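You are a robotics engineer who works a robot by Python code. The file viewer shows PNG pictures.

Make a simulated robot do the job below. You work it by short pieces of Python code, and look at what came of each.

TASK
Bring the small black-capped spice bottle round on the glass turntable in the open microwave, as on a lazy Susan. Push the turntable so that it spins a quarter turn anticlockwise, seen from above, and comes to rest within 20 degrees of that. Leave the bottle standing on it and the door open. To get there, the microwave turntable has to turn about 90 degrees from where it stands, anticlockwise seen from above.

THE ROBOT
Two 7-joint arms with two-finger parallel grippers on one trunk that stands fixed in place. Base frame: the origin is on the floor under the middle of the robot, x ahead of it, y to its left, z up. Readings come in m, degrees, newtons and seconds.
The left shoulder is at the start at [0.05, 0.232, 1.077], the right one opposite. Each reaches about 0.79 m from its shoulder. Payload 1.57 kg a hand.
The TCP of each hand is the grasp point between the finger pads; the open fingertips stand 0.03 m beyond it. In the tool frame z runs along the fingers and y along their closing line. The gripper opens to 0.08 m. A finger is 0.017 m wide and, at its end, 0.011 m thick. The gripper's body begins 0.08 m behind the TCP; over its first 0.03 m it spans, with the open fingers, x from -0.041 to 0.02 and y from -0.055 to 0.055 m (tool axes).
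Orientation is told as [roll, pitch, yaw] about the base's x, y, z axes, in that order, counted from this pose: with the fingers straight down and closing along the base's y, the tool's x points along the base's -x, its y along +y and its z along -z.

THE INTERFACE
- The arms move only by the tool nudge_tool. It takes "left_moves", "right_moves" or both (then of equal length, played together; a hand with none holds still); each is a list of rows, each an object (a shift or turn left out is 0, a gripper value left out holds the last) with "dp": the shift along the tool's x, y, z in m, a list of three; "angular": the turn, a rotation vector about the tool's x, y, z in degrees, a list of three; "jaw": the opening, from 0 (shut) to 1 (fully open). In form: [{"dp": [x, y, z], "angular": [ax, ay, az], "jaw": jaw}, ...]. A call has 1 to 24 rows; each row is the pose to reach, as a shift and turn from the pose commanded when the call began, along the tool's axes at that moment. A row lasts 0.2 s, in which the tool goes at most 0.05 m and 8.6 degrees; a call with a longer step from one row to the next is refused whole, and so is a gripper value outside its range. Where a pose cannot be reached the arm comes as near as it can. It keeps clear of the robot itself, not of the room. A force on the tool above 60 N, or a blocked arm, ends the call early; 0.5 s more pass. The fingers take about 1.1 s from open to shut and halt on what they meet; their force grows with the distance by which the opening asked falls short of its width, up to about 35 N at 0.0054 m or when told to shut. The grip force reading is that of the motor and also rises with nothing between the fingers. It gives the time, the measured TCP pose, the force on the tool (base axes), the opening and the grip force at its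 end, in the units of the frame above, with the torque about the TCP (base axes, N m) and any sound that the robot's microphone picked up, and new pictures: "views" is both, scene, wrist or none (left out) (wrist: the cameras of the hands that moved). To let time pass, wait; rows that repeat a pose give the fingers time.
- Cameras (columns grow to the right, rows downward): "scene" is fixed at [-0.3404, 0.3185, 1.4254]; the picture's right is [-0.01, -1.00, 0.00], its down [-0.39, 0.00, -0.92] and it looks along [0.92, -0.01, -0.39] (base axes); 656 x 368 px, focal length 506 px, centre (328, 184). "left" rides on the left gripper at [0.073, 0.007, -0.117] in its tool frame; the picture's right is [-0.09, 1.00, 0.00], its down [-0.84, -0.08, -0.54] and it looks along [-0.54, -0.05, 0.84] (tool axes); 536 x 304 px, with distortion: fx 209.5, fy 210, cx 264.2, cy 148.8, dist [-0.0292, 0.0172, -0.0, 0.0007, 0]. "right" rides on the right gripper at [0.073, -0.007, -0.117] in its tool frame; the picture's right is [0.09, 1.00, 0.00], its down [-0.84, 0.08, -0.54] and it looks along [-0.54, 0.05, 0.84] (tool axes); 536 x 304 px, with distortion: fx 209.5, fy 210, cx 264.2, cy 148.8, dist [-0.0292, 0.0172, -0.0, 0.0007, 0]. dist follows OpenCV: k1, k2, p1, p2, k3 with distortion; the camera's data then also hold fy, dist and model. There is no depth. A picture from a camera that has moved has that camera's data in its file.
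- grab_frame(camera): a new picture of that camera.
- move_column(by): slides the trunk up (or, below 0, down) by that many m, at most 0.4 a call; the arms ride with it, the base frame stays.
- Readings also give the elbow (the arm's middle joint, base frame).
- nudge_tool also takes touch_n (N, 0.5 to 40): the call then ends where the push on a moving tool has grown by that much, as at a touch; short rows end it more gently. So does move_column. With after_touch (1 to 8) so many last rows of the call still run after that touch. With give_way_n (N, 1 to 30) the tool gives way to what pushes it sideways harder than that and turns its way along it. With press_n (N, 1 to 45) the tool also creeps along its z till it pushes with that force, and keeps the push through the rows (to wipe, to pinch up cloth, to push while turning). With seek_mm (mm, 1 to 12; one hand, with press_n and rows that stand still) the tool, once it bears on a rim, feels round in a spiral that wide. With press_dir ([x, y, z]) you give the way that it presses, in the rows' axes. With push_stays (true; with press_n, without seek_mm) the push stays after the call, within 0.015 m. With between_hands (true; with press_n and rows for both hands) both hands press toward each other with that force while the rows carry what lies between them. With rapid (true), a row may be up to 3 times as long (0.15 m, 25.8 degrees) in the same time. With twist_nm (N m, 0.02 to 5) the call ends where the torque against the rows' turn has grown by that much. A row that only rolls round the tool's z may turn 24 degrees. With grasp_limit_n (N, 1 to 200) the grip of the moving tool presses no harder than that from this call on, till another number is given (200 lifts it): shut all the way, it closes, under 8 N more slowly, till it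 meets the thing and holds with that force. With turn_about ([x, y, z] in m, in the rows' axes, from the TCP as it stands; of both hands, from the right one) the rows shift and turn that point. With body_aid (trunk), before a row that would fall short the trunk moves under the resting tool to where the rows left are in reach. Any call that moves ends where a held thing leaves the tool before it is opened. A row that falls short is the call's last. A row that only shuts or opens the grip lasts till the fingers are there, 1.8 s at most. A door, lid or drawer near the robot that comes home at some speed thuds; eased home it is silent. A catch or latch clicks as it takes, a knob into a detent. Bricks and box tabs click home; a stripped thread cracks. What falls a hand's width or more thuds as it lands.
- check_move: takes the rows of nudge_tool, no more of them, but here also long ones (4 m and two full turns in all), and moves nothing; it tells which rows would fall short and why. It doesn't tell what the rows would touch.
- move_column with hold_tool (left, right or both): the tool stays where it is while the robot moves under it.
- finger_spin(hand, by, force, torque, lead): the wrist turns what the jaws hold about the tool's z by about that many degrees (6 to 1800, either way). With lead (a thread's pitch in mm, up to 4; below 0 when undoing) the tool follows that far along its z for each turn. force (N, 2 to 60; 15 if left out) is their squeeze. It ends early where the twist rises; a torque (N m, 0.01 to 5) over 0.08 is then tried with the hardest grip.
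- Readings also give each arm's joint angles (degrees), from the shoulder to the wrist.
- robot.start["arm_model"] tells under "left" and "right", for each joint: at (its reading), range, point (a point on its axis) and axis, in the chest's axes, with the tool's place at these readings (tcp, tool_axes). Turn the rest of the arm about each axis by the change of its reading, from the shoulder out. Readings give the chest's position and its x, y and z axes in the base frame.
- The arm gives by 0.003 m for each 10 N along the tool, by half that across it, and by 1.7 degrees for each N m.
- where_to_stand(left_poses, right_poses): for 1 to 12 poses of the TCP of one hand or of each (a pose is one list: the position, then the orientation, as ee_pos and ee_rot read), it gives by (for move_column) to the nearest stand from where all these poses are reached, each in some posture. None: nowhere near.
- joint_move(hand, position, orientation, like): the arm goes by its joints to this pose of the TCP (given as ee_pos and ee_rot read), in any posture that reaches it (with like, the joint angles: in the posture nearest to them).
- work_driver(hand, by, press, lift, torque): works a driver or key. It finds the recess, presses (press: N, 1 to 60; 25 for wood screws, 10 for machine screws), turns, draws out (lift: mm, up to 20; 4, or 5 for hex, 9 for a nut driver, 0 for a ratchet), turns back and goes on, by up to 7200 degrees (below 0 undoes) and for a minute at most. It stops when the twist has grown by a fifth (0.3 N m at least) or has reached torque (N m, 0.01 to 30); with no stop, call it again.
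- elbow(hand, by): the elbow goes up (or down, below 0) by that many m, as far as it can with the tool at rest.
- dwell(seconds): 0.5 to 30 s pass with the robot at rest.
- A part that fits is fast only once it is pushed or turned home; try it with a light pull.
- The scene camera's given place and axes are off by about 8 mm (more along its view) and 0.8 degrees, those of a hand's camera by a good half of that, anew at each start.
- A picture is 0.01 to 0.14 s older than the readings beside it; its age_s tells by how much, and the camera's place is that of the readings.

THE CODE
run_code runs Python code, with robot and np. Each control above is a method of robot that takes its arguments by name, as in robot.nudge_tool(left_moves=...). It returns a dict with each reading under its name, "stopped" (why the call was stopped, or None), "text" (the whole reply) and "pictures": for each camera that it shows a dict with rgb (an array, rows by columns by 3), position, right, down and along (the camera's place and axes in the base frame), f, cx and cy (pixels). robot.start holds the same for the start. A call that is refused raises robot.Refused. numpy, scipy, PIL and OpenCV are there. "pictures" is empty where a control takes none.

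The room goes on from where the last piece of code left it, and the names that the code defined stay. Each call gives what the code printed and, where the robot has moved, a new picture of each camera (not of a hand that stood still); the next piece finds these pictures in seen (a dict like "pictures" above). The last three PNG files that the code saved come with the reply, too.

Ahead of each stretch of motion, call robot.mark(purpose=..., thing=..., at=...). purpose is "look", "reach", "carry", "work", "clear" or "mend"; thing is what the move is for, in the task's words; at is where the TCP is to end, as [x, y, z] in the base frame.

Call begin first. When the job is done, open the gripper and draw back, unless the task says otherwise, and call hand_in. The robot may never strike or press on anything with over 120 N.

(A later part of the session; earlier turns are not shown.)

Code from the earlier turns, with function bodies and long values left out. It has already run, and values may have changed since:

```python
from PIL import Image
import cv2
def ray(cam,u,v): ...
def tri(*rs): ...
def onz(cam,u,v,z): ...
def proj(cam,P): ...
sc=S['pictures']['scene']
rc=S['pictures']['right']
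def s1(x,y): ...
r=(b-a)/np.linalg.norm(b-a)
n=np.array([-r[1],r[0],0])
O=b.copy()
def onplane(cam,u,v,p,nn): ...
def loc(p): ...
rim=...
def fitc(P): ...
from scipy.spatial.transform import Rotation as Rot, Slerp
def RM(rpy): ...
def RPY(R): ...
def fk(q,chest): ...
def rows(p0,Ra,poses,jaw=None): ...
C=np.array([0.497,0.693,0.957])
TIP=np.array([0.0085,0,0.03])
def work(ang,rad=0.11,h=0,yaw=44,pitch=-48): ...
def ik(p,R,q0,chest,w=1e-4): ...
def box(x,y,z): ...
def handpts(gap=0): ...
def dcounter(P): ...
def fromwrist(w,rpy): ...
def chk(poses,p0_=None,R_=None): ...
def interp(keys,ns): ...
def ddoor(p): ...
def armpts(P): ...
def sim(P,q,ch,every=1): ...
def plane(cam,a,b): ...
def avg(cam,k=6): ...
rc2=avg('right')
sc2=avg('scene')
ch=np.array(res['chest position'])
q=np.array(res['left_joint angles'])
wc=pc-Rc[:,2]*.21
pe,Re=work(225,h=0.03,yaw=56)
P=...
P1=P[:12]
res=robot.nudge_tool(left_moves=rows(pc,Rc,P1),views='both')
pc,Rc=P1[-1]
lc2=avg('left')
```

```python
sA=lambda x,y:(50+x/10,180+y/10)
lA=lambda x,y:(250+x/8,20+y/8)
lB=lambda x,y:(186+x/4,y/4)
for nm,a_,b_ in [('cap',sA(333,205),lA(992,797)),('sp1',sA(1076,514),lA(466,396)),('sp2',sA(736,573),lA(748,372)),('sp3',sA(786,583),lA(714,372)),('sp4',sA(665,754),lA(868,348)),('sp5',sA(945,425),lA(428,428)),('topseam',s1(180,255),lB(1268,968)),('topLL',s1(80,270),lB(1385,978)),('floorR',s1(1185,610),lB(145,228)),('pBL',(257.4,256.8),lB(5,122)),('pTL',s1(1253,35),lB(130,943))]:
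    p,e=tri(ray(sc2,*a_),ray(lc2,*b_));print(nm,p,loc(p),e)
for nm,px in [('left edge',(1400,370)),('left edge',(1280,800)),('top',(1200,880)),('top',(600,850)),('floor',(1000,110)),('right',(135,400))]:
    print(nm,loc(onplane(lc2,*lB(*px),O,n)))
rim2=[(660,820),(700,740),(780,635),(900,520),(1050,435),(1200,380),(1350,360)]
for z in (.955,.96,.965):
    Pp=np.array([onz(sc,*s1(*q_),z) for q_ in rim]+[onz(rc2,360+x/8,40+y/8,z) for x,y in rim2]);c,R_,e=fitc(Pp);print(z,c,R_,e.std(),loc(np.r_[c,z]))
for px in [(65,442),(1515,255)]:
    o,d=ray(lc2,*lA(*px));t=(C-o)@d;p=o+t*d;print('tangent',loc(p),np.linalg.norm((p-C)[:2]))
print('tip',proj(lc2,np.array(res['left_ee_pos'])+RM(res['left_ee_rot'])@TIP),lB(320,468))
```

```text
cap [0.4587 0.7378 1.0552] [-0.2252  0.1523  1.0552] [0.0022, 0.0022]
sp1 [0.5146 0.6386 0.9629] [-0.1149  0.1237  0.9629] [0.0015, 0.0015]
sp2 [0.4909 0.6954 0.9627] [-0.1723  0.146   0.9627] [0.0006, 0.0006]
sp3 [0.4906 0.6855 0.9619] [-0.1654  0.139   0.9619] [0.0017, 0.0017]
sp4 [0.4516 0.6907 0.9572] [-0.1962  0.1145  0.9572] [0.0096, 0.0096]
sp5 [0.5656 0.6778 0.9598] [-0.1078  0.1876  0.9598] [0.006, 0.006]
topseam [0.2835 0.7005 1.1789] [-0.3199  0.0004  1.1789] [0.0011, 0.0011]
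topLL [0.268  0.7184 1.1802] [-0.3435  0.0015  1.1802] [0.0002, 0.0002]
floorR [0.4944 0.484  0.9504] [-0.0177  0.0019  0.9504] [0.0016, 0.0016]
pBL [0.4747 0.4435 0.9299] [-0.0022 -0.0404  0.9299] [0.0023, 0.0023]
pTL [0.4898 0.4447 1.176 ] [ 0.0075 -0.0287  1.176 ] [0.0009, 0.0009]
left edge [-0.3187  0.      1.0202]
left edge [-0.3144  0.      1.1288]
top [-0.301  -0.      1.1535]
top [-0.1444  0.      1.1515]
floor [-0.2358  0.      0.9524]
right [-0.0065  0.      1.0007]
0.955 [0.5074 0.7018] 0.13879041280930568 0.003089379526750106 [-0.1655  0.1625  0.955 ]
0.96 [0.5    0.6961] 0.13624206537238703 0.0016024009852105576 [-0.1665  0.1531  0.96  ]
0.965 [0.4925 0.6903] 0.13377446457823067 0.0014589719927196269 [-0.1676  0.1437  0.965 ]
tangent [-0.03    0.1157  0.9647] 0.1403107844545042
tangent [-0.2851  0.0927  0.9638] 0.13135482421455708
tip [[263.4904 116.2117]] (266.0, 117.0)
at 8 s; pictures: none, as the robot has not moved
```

```python
C=np.array([0.497,0.692,0.961])
B0=tri(ray(sc2,*sA(333,205)),ray(lc2,*lA(992,797)))[0]
def pol(p): d=p-C;return round(float(np.degrees(np.arctan2(d@n,d@r))%360),1),round(float(np.linalg.norm(d[:2])),4)
print('bottle',pol(B0))
def cur(res): return np.array(res['left_ee_pos']),RM(res['left_ee_rot'])
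def dframe(Pw):
    L=np.array([loc(x) for x in Pw]);out=np.maximum(0,-L[:,1])
    f=lambda m:np.where(m>0,np.hypot(m,out),np.where(out>0,out,m)).min()
    return np.round([f(L[:,0]+0.313),f(-0.01-L[:,0]),f(1.15-L[:,2]),min(ddoor(x) for x in Pw)],3)
pc,Rc=cur(res);q=np.array(res['left_joint angles'])
ph,Rh=work(227,rad=0.11,h=0.010,yaw=54,pitch=-50)
c1=pc+(ph-pc)*0.4;c1[2]=1.03
c2=ph-0.03*np.array([np.cos(np.radians(60)),np.sin(np.radians(60)),0])+[0,0,0.025]
sl=Slerp([0,1],Rot.from_matrix([Rc,Rh]))
P=[]
for u in np.linspace(0,1,15)[1:]:
    s=0.5*u+0.5*(3*u*u-2*u**3)
    P.append(((1-s)**3*pc+3*s*(1-s)**2*c1+3*s*s*(1-s)*c2+s**3*ph,sl(min(1,s*1.3)).as_matrix()))
for p,R in P: print(loc(p+R@TIP).round(3),dframe(handpts()@R.T+p))
qe=sim(P,q,ch,3);t=chk(P,pc,Rc);print(t)
arc=[work(227+92*s,rad=0.11,yaw=54-14*s,pitch=-50) for s in np.linspace(0,1,6)]
for p,R in arc: print('arc',loc(p+R@TIP).round(3),dframe(handpts()@R.T+p))
sim(arc,qe,ch);t2=chk(P+arc,pc,Rc);print(t2)
if t2.startswith('every') and min(dframe(handpts()@R.T+p).min() for p,R in P)>0.015:
    robot.mark(purpose='reach',thing='microwave turntable',at=ph.tolist())
    res=robot.nudge_tool(left_moves=rows(pc,Rc,P),views='both');print(res['text'],ph)
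```

```text
bottle (176.0, 0.0597)
[-0.092 -0.086  1.015] [0.219 0.107 0.142 0.168]
[-0.103 -0.075  1.014] [0.205 0.107 0.137 0.158]
[-0.117 -0.061  1.012] [0.187 0.109 0.133 0.145]
[-0.132 -0.047  1.01 ] [0.167 0.117 0.126 0.13 ]
[-0.149 -0.031  1.007] [0.145 0.129 0.114 0.113]
[-0.166 -0.015  1.004] [0.123 0.132 0.097 0.096]
[-0.183  0.001  1.   ] [0.101 0.13  0.079 0.08 ]
[-0.198  0.015  0.996] [0.08  0.134 0.064 0.065]
[-0.212  0.029  0.991] [0.062 0.14  0.054 0.052]
[-0.223  0.04   0.986] [0.048 0.146 0.044 0.041]
[-0.231  0.05   0.982] [0.037 0.152 0.038 0.033]
[-0.236  0.058  0.978] [0.03  0.156 0.035 0.03 ]
[-0.239  0.064  0.974] [0.027 0.158 0.035 0.027]
[-0.241  0.068  0.971] [0.025 0.158 0.037 0.027]
0 [-22.   1.  31. 137.  -0. -49.  13.] 0.0 elb [-0.044  0.246  0.992] hand-counter 0.071 armaxis-counter 0.157 armaxis-door 0.197
3 [-15.   8.  37. 131.   4. -59.  15.] 0.0 elb [-0.011  0.286  0.988] hand-counter 0.080 armaxis-counter 0.135 armaxis-door 0.170
6 [ -7.  17.  42. 119.   7. -68.  16.] 0.0 elb [0.03  0.332 0.994] hand-counter 0.089 armaxis-counter 0.119 armaxis-door 0.147
9 [  1.  25.  42. 106.   5. -74.  17.] 0.0 elb [0.068 0.368 1.01 ] hand-counter 0.081 armaxis-counter 0.113 armaxis-door 0.133
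12 [  3.  28.  43.  98.   7. -70.  16.] 0.0 elb [0.076 0.38  1.017] hand-counter 0.069 armaxis-counter 0.116 armaxis-door 0.117
13 [  3.  28.  43.  97.   7. -69.  16.] 0.0 elb [0.078 0.381 1.018] hand-counter 0.066 armaxis-counter 0.116 armaxis-door 0.115
every row is in reach
arc [-0.241  0.068  0.961] [0.025 0.158 0.045 0.027]
arc [-0.211  0.048  0.961] [0.053 0.137 0.056 0.05 ]
arc [-0.177  0.039  0.961] [0.085 0.107 0.064 0.081]
arc [-0.142  0.041  0.961] [0.116 0.075 0.065 0.113]
arc [-0.11   0.053  0.961] [0.145 0.044 0.056 0.143]
arc [-0.083  0.076  0.961] [0.168 0.019 0.043 0.165]
0 [  3.  27.  43.  96.   6. -67.  16.] 0.0 elb [0.076 0.378 1.016] hand-counter 0.056 armaxis-counter 0.115 armaxis-door 0.115
1 [  1.  24.  41. 102.   6. -69.  16.] 0.0 elb [0.068 0.364 1.008] hand-counter 0.056 armaxis-counter 0.112 armaxis-door 0.137
2 [  1.  22.  37. 105.   5. -70.  17.] 0.0 elb [0.071 0.354 1.003] hand-counter 0.056 armaxis-counter 0.109 armaxis-door 0.152
3 [  3.  21.  33. 105.   3. -71.  17.] 0.0 elb [0.083 0.349 1.002] hand-counter 0.056 armaxis-counter 0.107 armaxis-door 0.163
4 [  7.  22.  29. 101.   2. -70.  17.] 0.0 elb [0.103 0.349 1.006] hand-counter 0.056 armaxis-counter 0.105 armaxis-door 0.174
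5 [ 13.  23.  26.  95.   3. -68.  15.] 0.0 elb [0.127 0.354 1.014] hand-counter 0.056 armaxis-counter 0.109 armaxis-door 0.184
every row is in reach
clock: 11.4
left_ee_pos: [0.3768, 0.6735, 0.9959]
left_ee_rot: [0.0, -50.1, 54.4]
left_ft_force: [0.1, 0.7, 0.7]
left_moment: [0.02, -0.01, 0.03]
left_finger_gap: 0.0001
left_grasp_force: 27.3
left_joint angles: [3.5, 26.5, 43.2, 97.4, 5.7, -69.1, 15.2]
left_elbow: [0.079, 0.3745, 1.0165]
right_ee_pos: [0.3471, 0.0209, 1.3662]
right_ee_rot: [0.1, 0.1, 0.0]
right_ft_force: [-0.5, 0.6, 0.3]
right_moment: [-0.04, 0.0, 0.01]
right_finger_gap: 0.08
right_grasp_force: 0.2
right_joint angles: [125.1, 2.8, -73.8, 71.2, -59.3, 115.2, -99.5]
right_elbow: [0.288, -0.2273, 1.4472]
left joints allow a turn about the tool's z of: [250.0, -340.0]
trunk travel left (down, up): [-0.44, 0.003]
chest position: [0.0005, -0.0001, 1.2715]
chest axes: [[1.0, 0.0, -0.0001], [0.0, 1.0, -0.0001], [0.0001, 0.0001, 1.0]] [0.3767 0.676  0.9968]
at 11 s; pictures: scene, left
```

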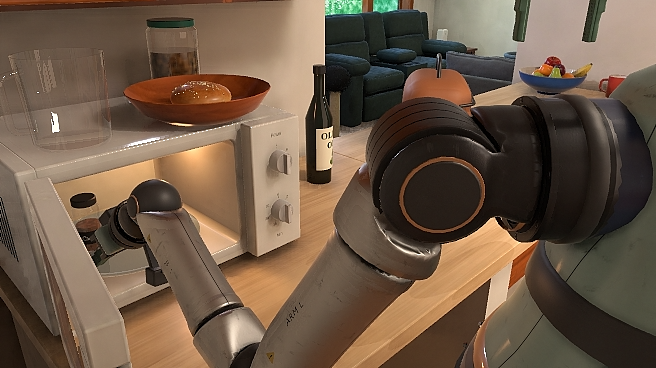

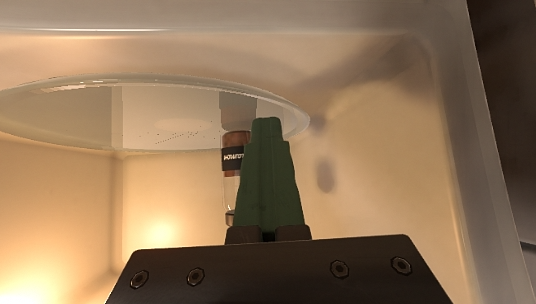

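```python
lc3=avg('left')
def overlay(cam,fn,box_,k,extra=[]):
    I=np.array(Image.fromarray(cam['rgb']).crop(box_).resize(((box_[2]-box_[0])*k,(box_[3]-box_[1])*k),Image.LANCZOS))
    th=np.radians(np.arange(0,360,5))
    for rad,dz,col in [(0.135,0.004,(255,0,0)),(0.11,0,(0,0,255))]:
        for u in proj(cam,C+np.c_[rad*np.cos(th),rad*np.sin(th),0*th+dz]):
            cv2.circle(I,(int((u[0]-box_[0])*k),int((u[1]-box_[1])*k)),2,col,-1)
    for p in extra:
        u=proj(cam,p)[0];cv2.circle(I,(int((u[0]-box_[0])*k),int((u[1]-box_[1])*k)),4,(255,255,0),-1)
    Image.fromarray(I).save(fn)
pc,Rc=cur(res);tp=pc+Rc@TIP;print(tp,pol(tp))
overlay(lc3,'l0.png',(0,30,380,240),4,[tp,np.r_[tp[:2],C[2]]])
rc3=avg('right');overlay(rc3,'r0.png',(400,20,536,180),7,[tp])
```

```text
[0.387  0.6878 0.9701] (228.3, 0.1101)
at 11 s; pictures: l0.png, r0.png
```

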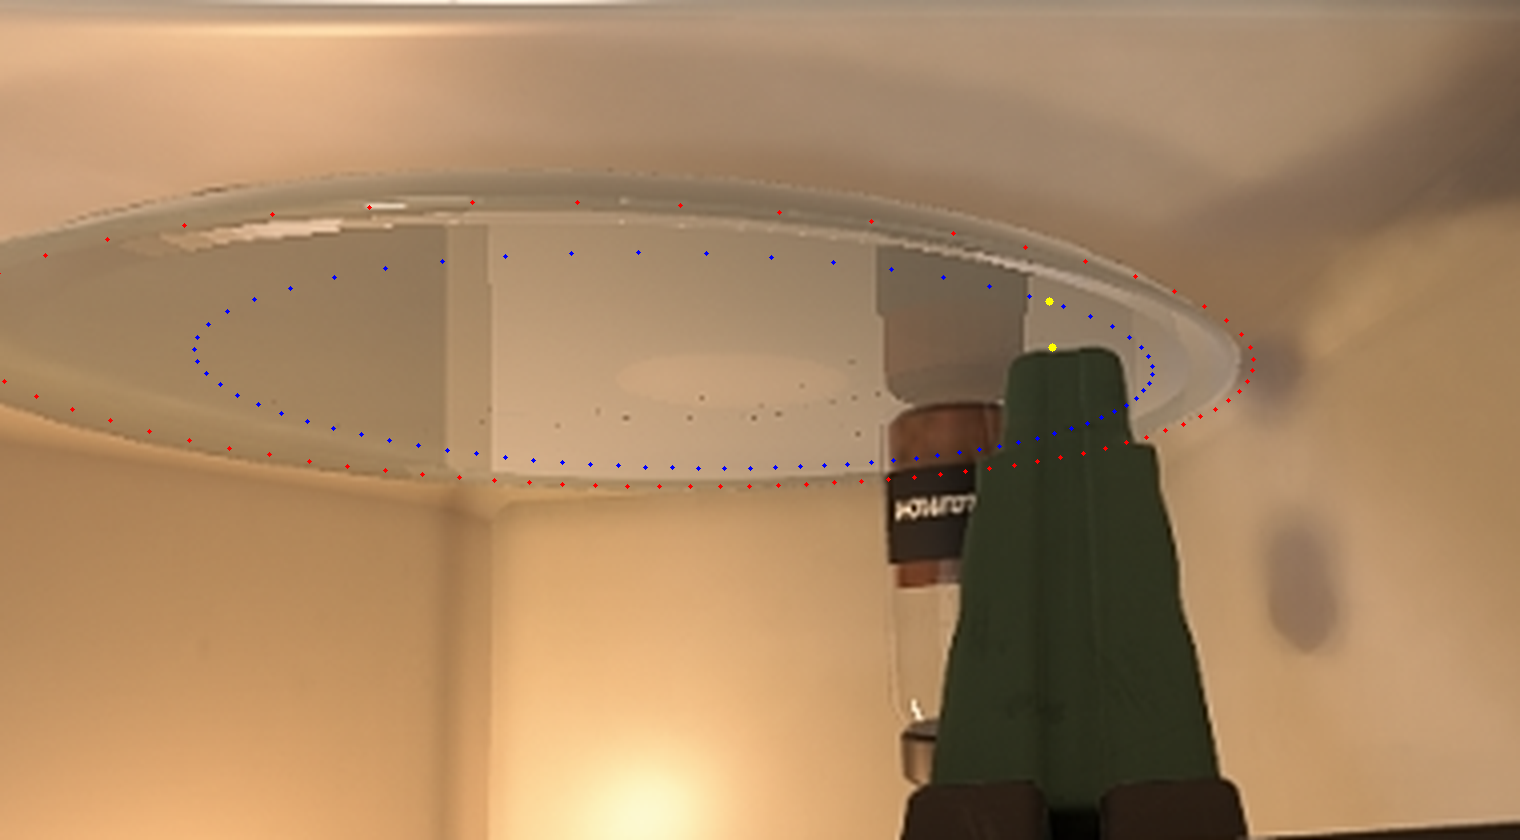

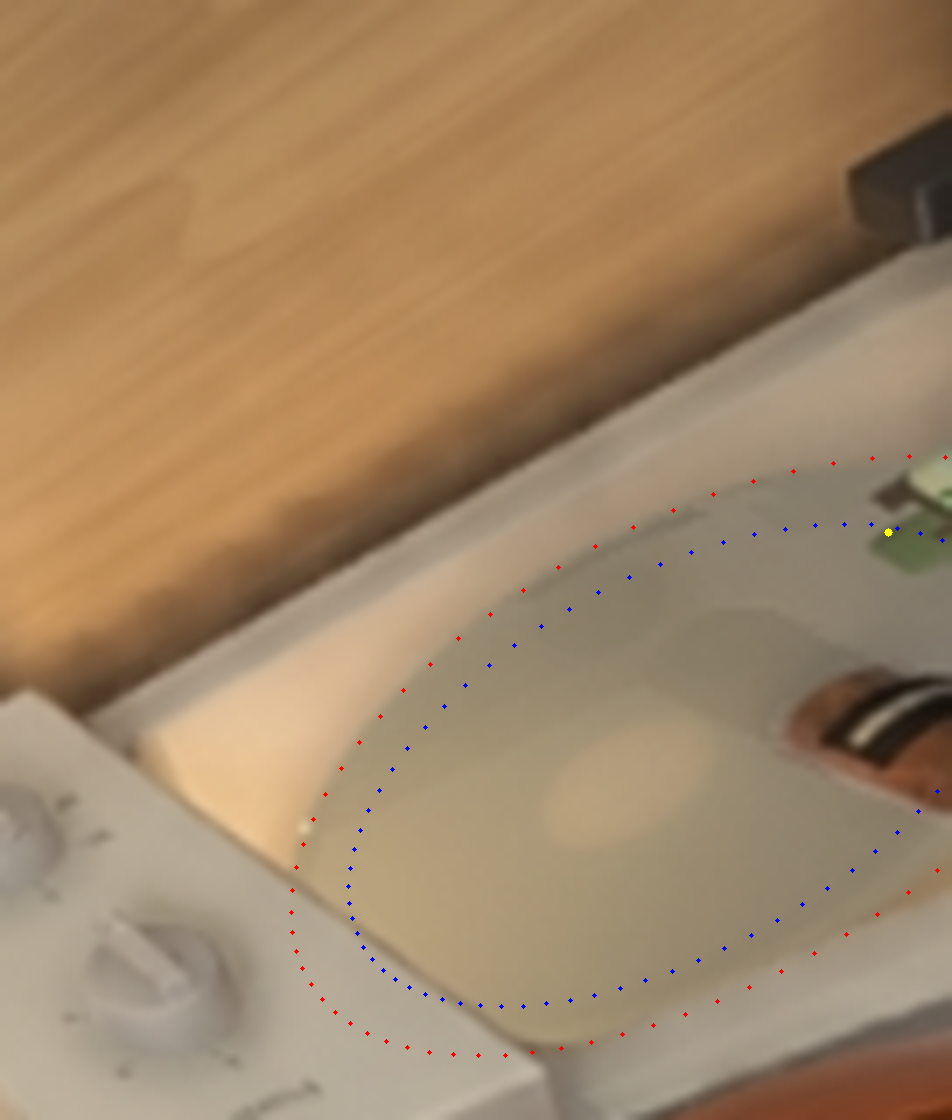

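```python
C=C+0.0035*r
pt,_=work(227,rad=0.105,h=0.004,yaw=54.4,pitch=-50.1)
P=[(pc+(pt-pc)*s,Rc) for s in (0.5,1)]+[(pt-[0,0,0.001*k],Rc) for k in range(1,13)]
robot.mark(purpose='reach',thing='microwave turntable',at=(pt-[0,0,0.004]).tolist())
res=robot.nudge_tool(left_moves=rows(pc,Rc,P),touch_n=2.0,views='both');print(res['text'])
pc,Rc=cur(res);tp=pc+Rc@TIP;print(tp,pol(tp))
```

```text
clock: 13.6
left_ee_pos: [0.3831, 0.6735, 0.9877]
left_ee_rot: [0.0, -50.1, 54.4]
left_ft_force: [0.0, 0.0, 1.7]
left_moment: [-0.01, 0.0, -0.01]
left_finger_gap: 0.0001
left_grasp_force: 27.0
left_joint angles: [4.6, 26.4, 42.0, 95.2, 4.7, -67.4, 15.6]
left_elbow: [0.0858, 0.375, 1.0148]
right_ee_pos: [0.347, 0.0206, 1.3662]
right_ee_rot: [0.1, 0.1, 0.0]
right_ft_force: [0.9, -0.4, -0.9]
right_moment: [0.0, -0.02, -0.04]
right_finger_gap: 0.08
right_grasp_force: 0.1
right_joint angles: [125.1, 2.8, -73.8, 71.2, -59.3, 115.2, -99.5]
right_elbow: [0.288, -0.2273, 1.4472]
left joints allow a turn about the tool's z of: [260.0, -330.0]
trunk travel left (down, up): [-0.44, 0.002]
chest position: [0.0003, -0.0003, 1.2715]
chest axes: [[1.0, 0.0, 0.0001], [0.0, 1.0, 0.0001], [-0.0001, -0.0001, 1.0]]
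stopped in row 8 (left hand): the force on the tool changed by as much as was asked; the commanded pose now lies on the row's line, as far along as the tool got
[0.3933 0.6878 0.9619] (227.0, 0.1061)
at 14 s; pictures: scene, left
```

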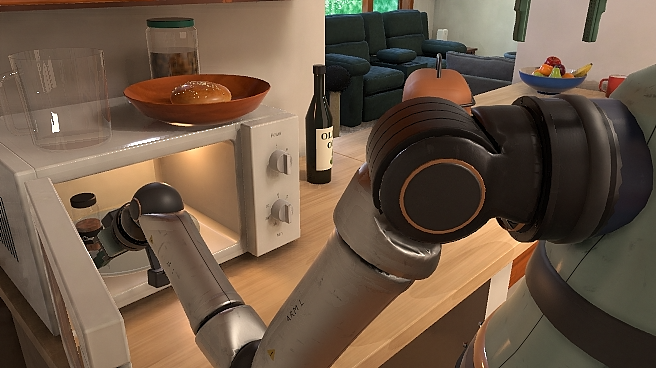

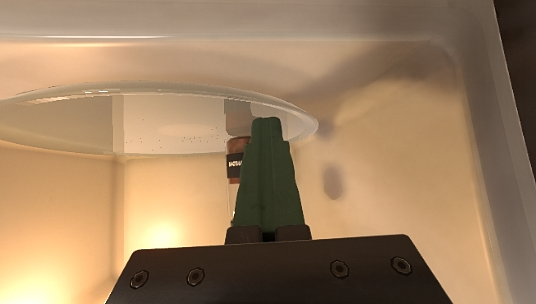

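```python
C[2]=tp[2];a0,r0=pol(tp)
N=22
v=np.minimum(1,np.minimum(np.arange(1,N+1),np.arange(N,0,-1))/5.0);ss=np.cumsum(v)/v.sum()
P=[work(a0+91*s,rad=r0,yaw=54.4-16*s,pitch=-50.1) for s in ss]
print(np.min([dframe(handpts()@R.T+p) for p,R in P],0),work(a0,rad=r0,yaw=54.4,pitch=-50.1)[0]-pc)
t=chk(P,pc,Rc);print(t);assert t.startswith('every')
robot.mark(purpose='work',thing='microwave turntable',at=P[-1][0].tolist())
res=robot.nudge_tool(left_moves=rows(pc,Rc,P),press_n=3.0,press_dir=(Rc.T@np.array([0,0,-1.])).tolist(),views='both');print(res['text'])
pc,Rc=cur(res);tp=pc+Rc@TIP;print(tp,pol(tp))
rc4=avg('right');lc4=avg('left');sc4=avg('scene')
def bot(a): 
    p=C+Rot.from_euler('z',a,degrees=True).apply(B0-C);return p
ex=[bot(a) for a in (0,70,90,110)]
overlay(rc4,'r0.png',(400,20,536,180),7,ex);overlay(lc4,'l0.png',(156,30,536,280),4,ex);overlay(sc4,'s1.png',(50,170,250,290),8,ex)
```

```text
[0.033 0.022 0.04  0.035] [ 0.     -0.0001  0.    ]
every row is in reach
clock: 18.3
left_ee_pos: [0.4891, 0.5713, 0.9869]
left_ee_rot: [-0.1, -50.2, 38.2]
left_ft_force: [0.1, 0.6, 2.3]
left_moment: [0.06, -0.04, -0.01]
left_finger_gap: 0.0001
left_grasp_force: 27.2
left_joint angles: [12.5, 22.8, 27.0, 94.9, 4.7, -67.0, 12.6]
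left_elbow: [0.1251, 0.3577, 1.0153]
right_ee_pos: [0.3468, 0.0207, 1.3663]
right_ee_rot: [0.1, 0.1, 0.0]
right_ft_force: [0.2, 0.8, 0.3]
right_moment: [0.04, 0.01, -0.01]
right_finger_gap: 0.08
right_grasp_force: 0.0
right_joint angles: [125.1, 2.8, -73.8, 71.2, -59.3, 115.2, -99.5]
right_elbow: [0.288, -0.2273, 1.4472]
left joints allow a turn about the tool's z of: [250.0, -310.0]
trunk travel left (down, up): [-0.44, 0.002]
chest position: [0.0002, -0.0003, 1.2715]
chest axes: [[1.0, 0.0, 0.0002], [0.0, 1.0, 0.0001], [-0.0002, -0.0001, 1.0]]
[0.503  0.5821 0.9612] (317.9, 0.1074)
at 18 s; pictures: scene, left, r0.png, l0.png, s1.png
```

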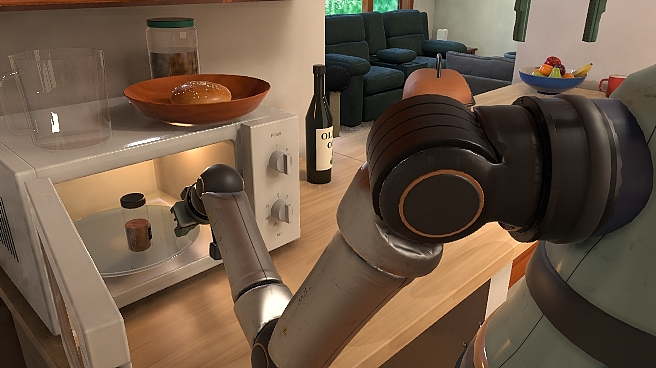

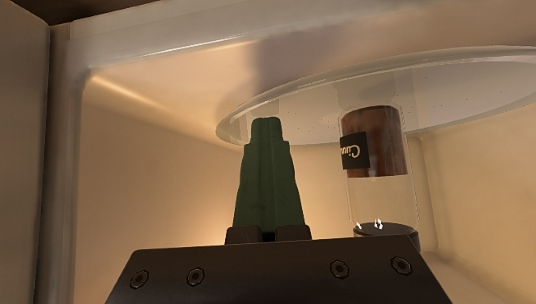

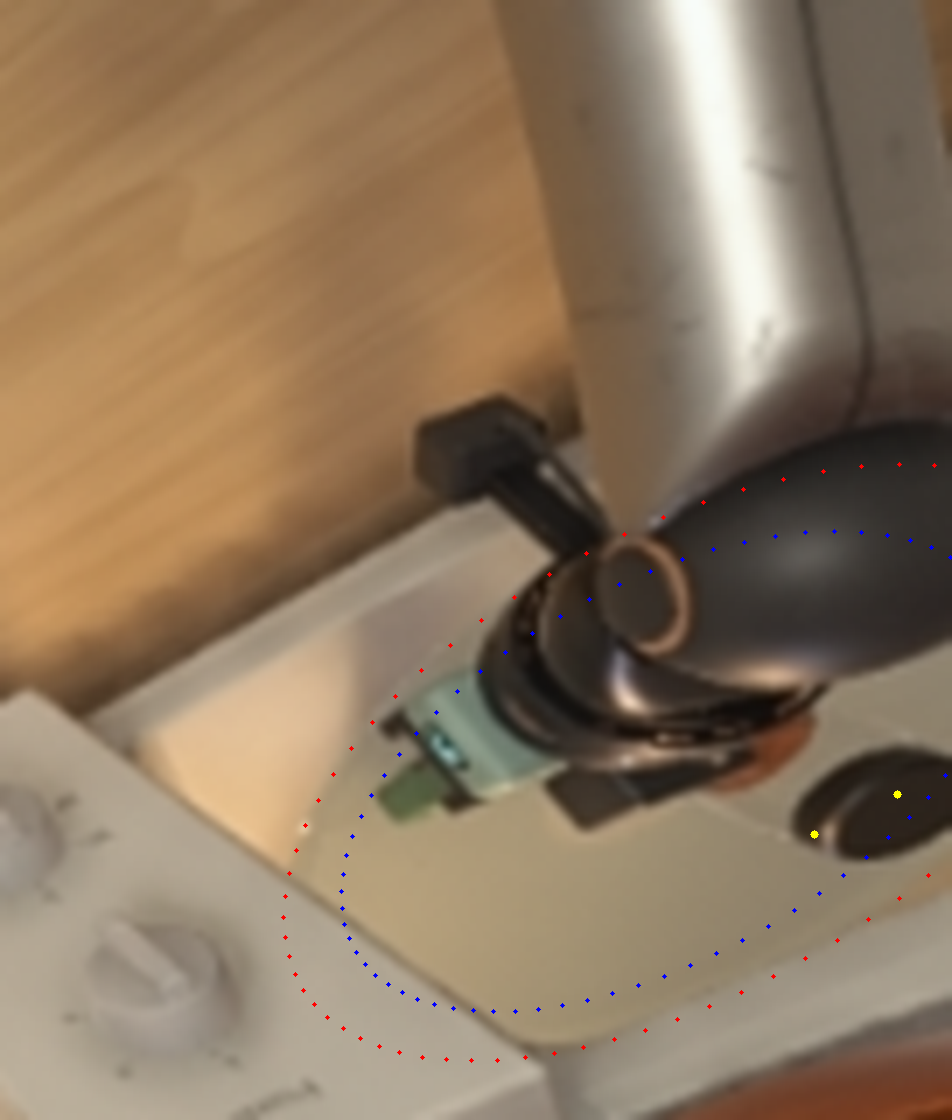

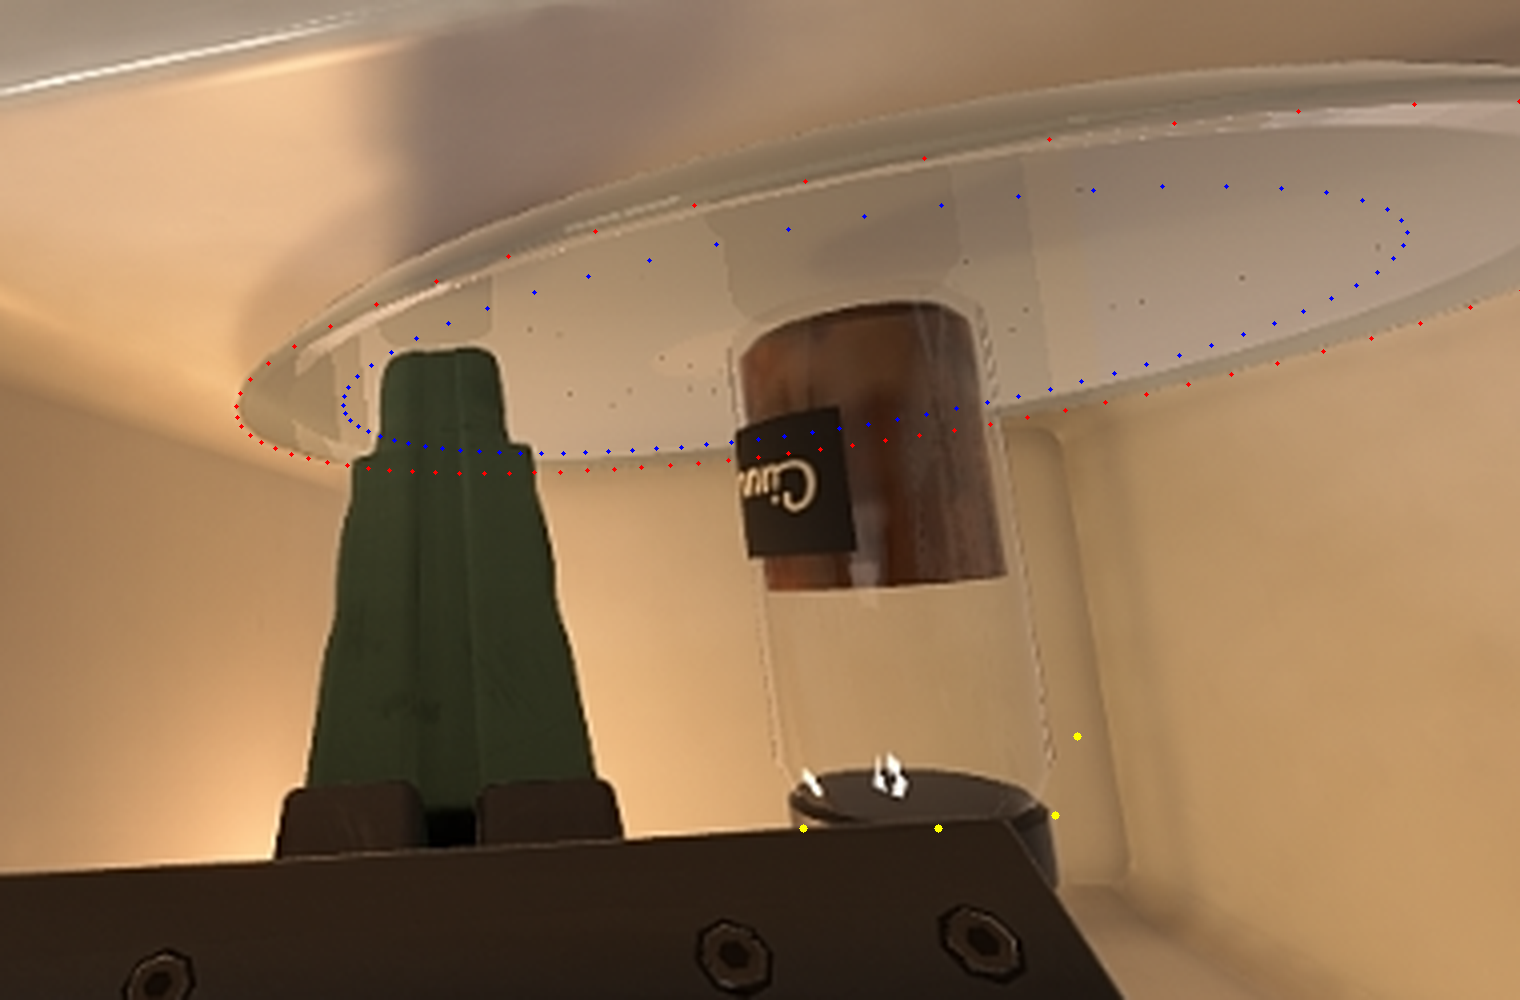

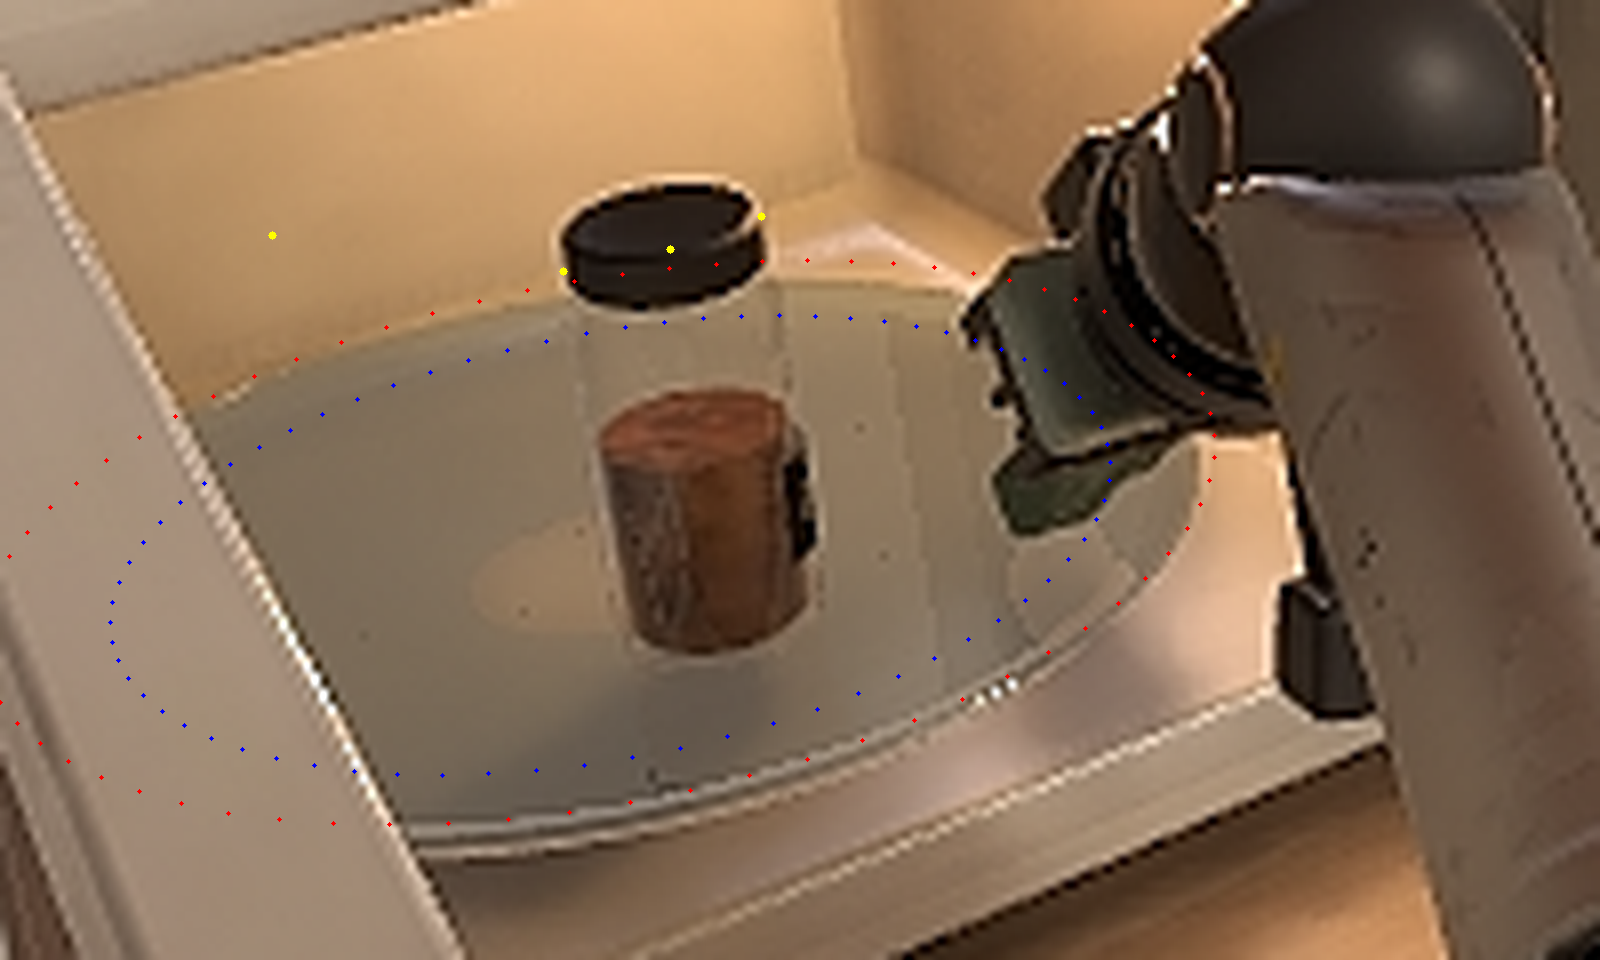

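```python
q=np.array(res['left_joint angles'])
pe,Re=fromwrist((0.172,0.342,1.11),(0,-68,38))
pl=pc+[0,0,0.008]
c1=pl+[0,0,0.025]-0.01*n;c2=pe+(pl-pe)*0.4;c2[2]=pe[2]
sl=Slerp([0,1],Rot.from_matrix([Rc,Re]))
P=[(pc+[0,0,0.003],Rc),(pl,Rc)]
for u in np.linspace(0,1,13)[1:]:
    s=1-(1-u)**1.4
    P.append(((1-s)**3*pl+3*s*(1-s)**2*c1+3*s*s*(1-s)*c2+s**3*pe,sl(s**1.5).as_matrix()))
jw=[0]*9+[.2,.4,.6,.8,1]
for (p,R),j in zip(P,jw):
    Hh=handpts(.08*j)@R.T+p;print(loc(p+R@TIP).round(3),dframe(Hh),round(np.linalg.norm((Hh-bot(90))[:,:2],axis=1).min()-.024,3))
sim(P,q,ch,4);t=chk(P,pc,Rc);print(t);assert t.startswith('every')
robot.mark(purpose='clear',thing='microwave turntable',at=pe.tolist())
res=robot.nudge_tool(left_moves=rows(pc,Rc,P,jw),views='both');print(res['text'])
rc5=avg('right');lc5=avg('left');sc5=avg('scene')
overlay(rc5,'r0.png',(400,20,536,180),7,ex);overlay(lc5,'l0.png',(156,10,536,260),4,ex);overlay(sc5,'s1.png',(50,170,250,290),8,ex)
```

```text
[-0.082  0.076  0.964] [0.165 0.021 0.04  0.161] 0.036
[-0.082  0.076  0.969] [0.165 0.021 0.038 0.161] 0.036
[-0.083  0.069  0.977] [0.164 0.022 0.034 0.161] 0.043
[-0.085  0.057  0.985] [0.164 0.025 0.04  0.16 ] 0.048
[-0.088  0.041  0.991] [0.163 0.037 0.051 0.159] 0.051
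[-0.092  0.021  0.996] [0.162 0.056 0.062 0.157] 0.059
[-0.096  0.001  1.   ] [0.165 0.071 0.076 0.157] 0.071
[-0.099 -0.02   1.004] [0.171 0.078 0.095 0.157] 0.086
[-0.103 -0.041  1.006] [0.18  0.087 0.116 0.156] 0.103
[-0.107 -0.06   1.008] [0.191 0.093 0.132 0.156] 0.117
[-0.11  -0.077  1.01 ] [0.188 0.102 0.141 0.156] 0.13
[-0.113 -0.092  1.011] [0.184 0.111 0.147 0.155] 0.143
[-0.115 -0.104  1.012] [0.18  0.118 0.153 0.155] 0.154
[-0.116 -0.111  1.012] [0.176 0.122 0.157 0.151] 0.16
0 [ 13.  23.  27.  95.   5. -67.  13.] 0.0 elb [0.126 0.355 1.014] hand-counter 0.059 armaxis-counter 0.109 armaxis-door 0.183
4 [  6.  20.  29. 108.   4. -71.  13.] 0.0 elb [0.097 0.343 1.002] hand-counter 0.085 armaxis-counter 0.104 armaxis-door 0.176
8 [-10.  10.  33. 129.   1. -66.  15.] 0.0 elb [0.016 0.294 0.985] hand-counter 0.087 armaxis-counter 0.126 armaxis-door 0.180
12 [-25.  -1.  33. 140.  -3. -52.  16.] 0.0 elb [-0.057  0.236  0.997] hand-counter 0.075 armaxis-counter 0.170 armaxis-door 0.199
13 [-26.  -3.  32. 141.  -3. -50.  16.] 0.0 elb [-0.066  0.228  1.   ] hand-counter 0.073 armaxis-counter 0.175 armaxis-door 0.202
every row is in reach
clock: 21.7
left_ee_pos: [0.3252, 0.4622, 1.0317]
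left_ee_rot: [0.0, -67.8, 38.1]
left_ft_force: [-0.4, 0.4, -0.3]
left_moment: [0.01, 0.01, 0.02]
left_finger_gap: 0.0799
left_grasp_force: 0.1
left_joint angles: [-26.1, -2.8, 32.4, 141.1, -3.2, -50.6, 15.4]
left_elbow: [-0.0645, 0.2309, 0.9989]
right_ee_pos: [0.347, 0.0209, 1.3662]
right_ee_rot: [0.1, 0.1, 0.0]
right_ft_force: [-0.6, -0.6, 0.2]
right_moment: [0.01, -0.02, 0.01]
right_finger_gap: 0.08
right_grasp_force: 0.1
right_joint angles: [125.1, 2.8, -73.8, 71.2, -59.3, 115.2, -99.5]
right_elbow: [0.288, -0.2273, 1.4472]
left joints allow a turn about the tool's z of: [270.0, 0.0]
trunk travel left (down, up): [-0.44, 0.002]
chest position: [0.0004, -0.0001, 1.2715]
chest axes: [[1.0, 0.0, 0.0], [0.0, 1.0, -0.0001], [0.0, 0.0001, 1.0]]
at 22 s; pictures: scene, left, r0.png, l0.png, s1.png
```

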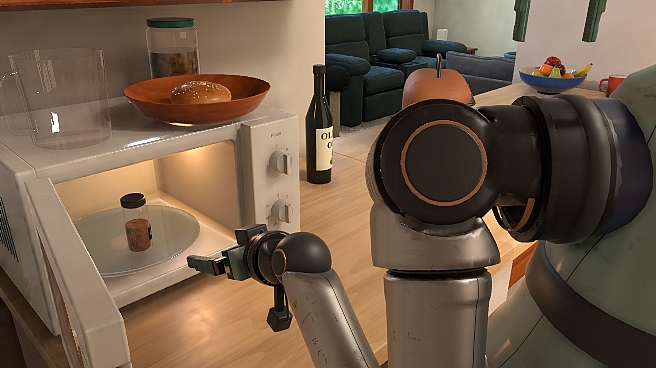

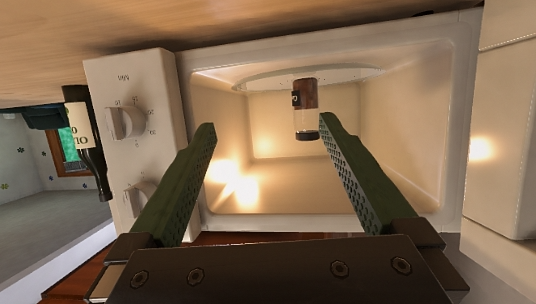

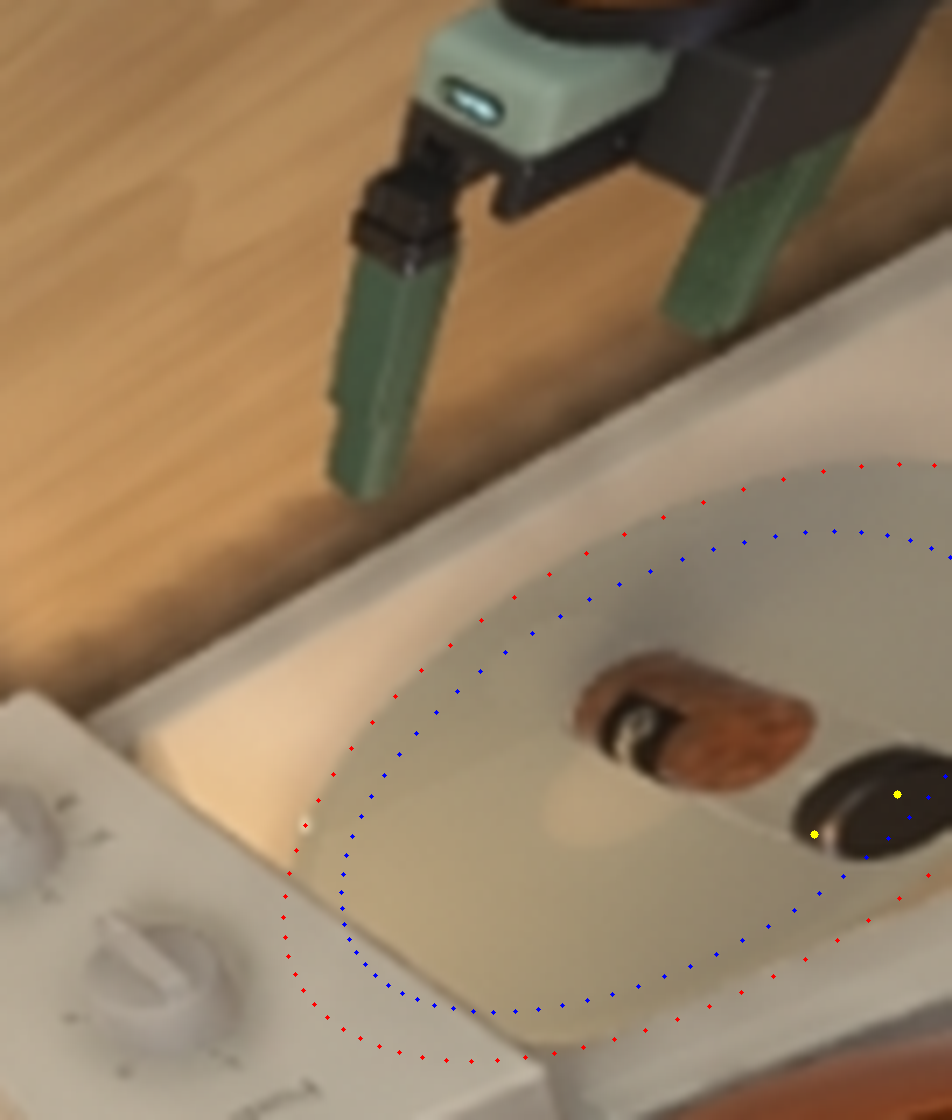

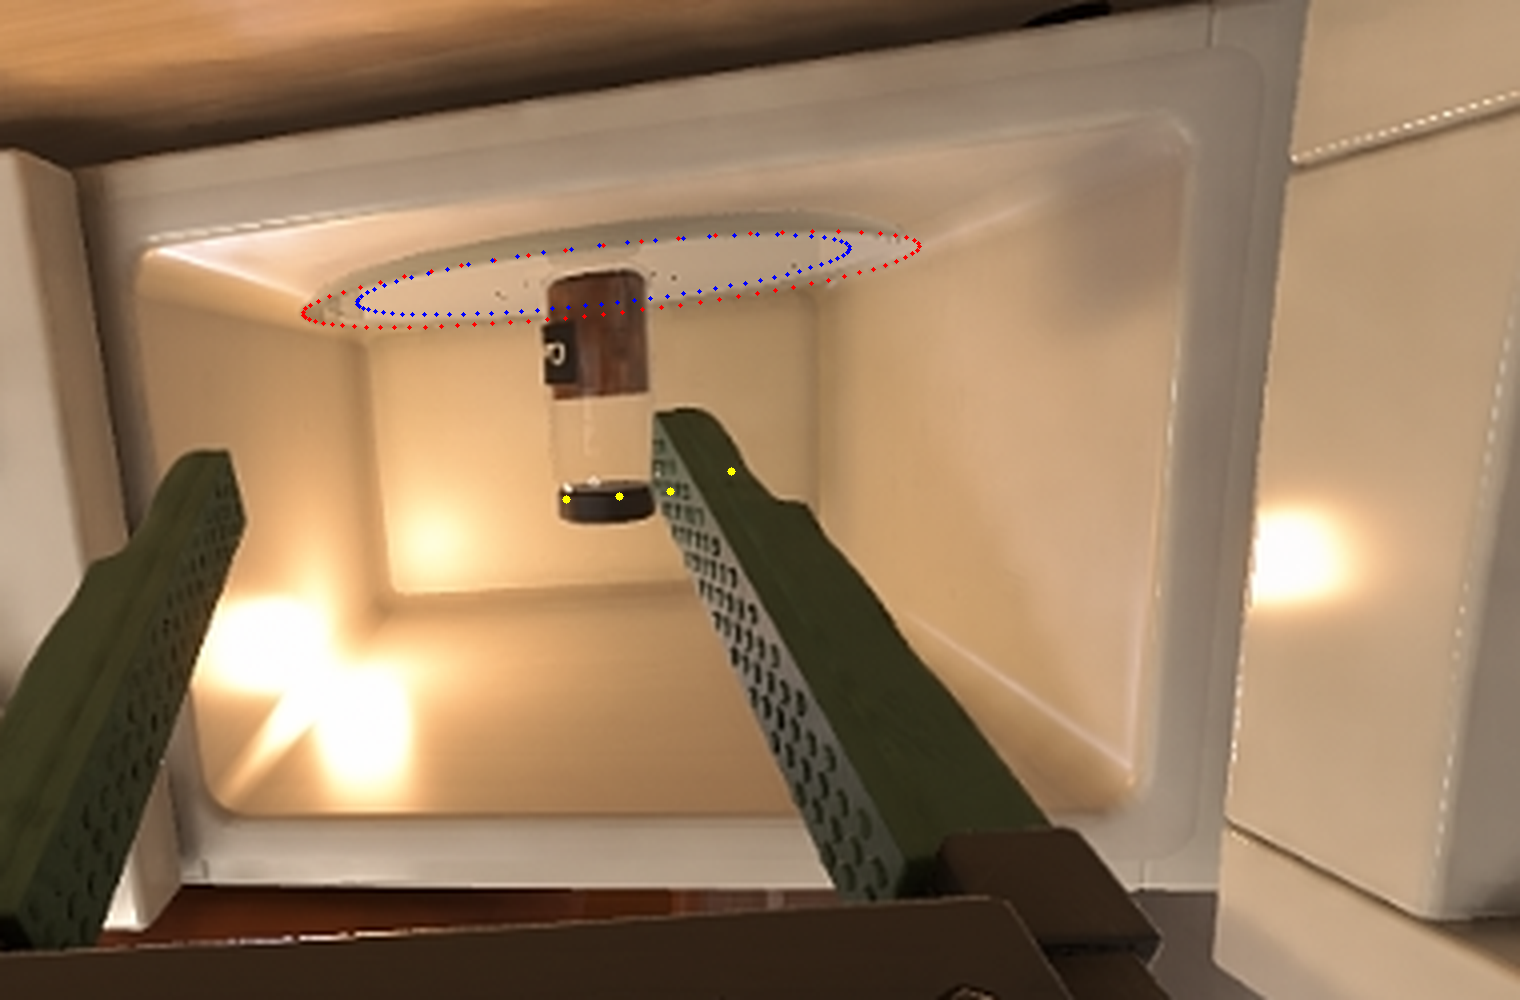

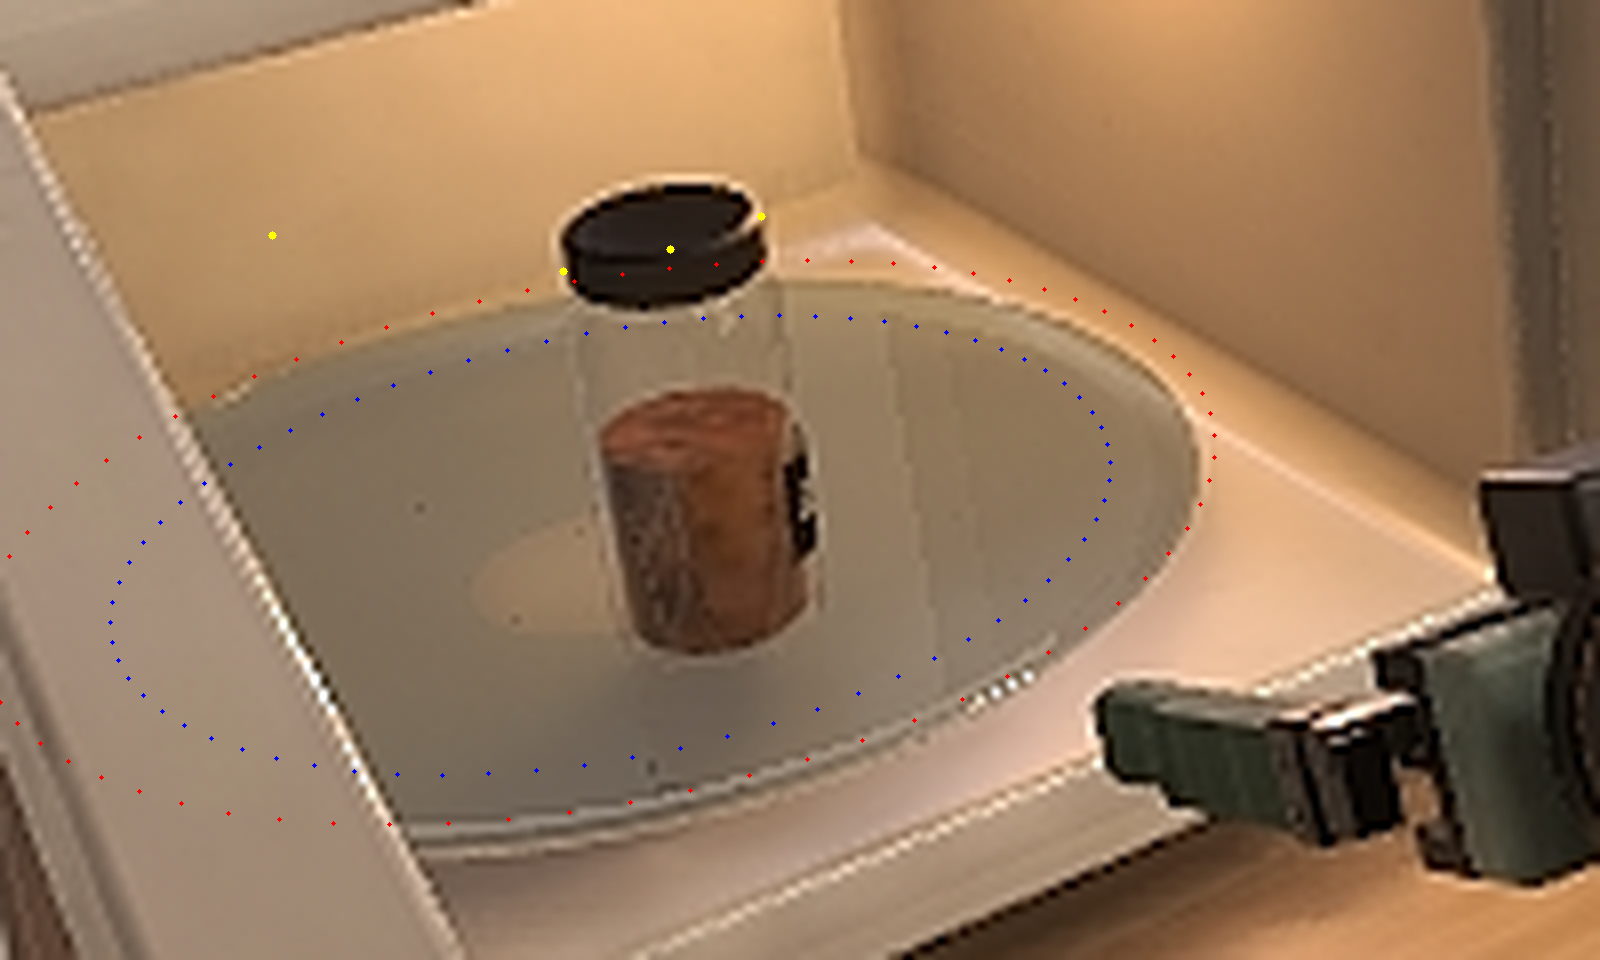

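Request:
hand_in()

```text
Handed in.
```

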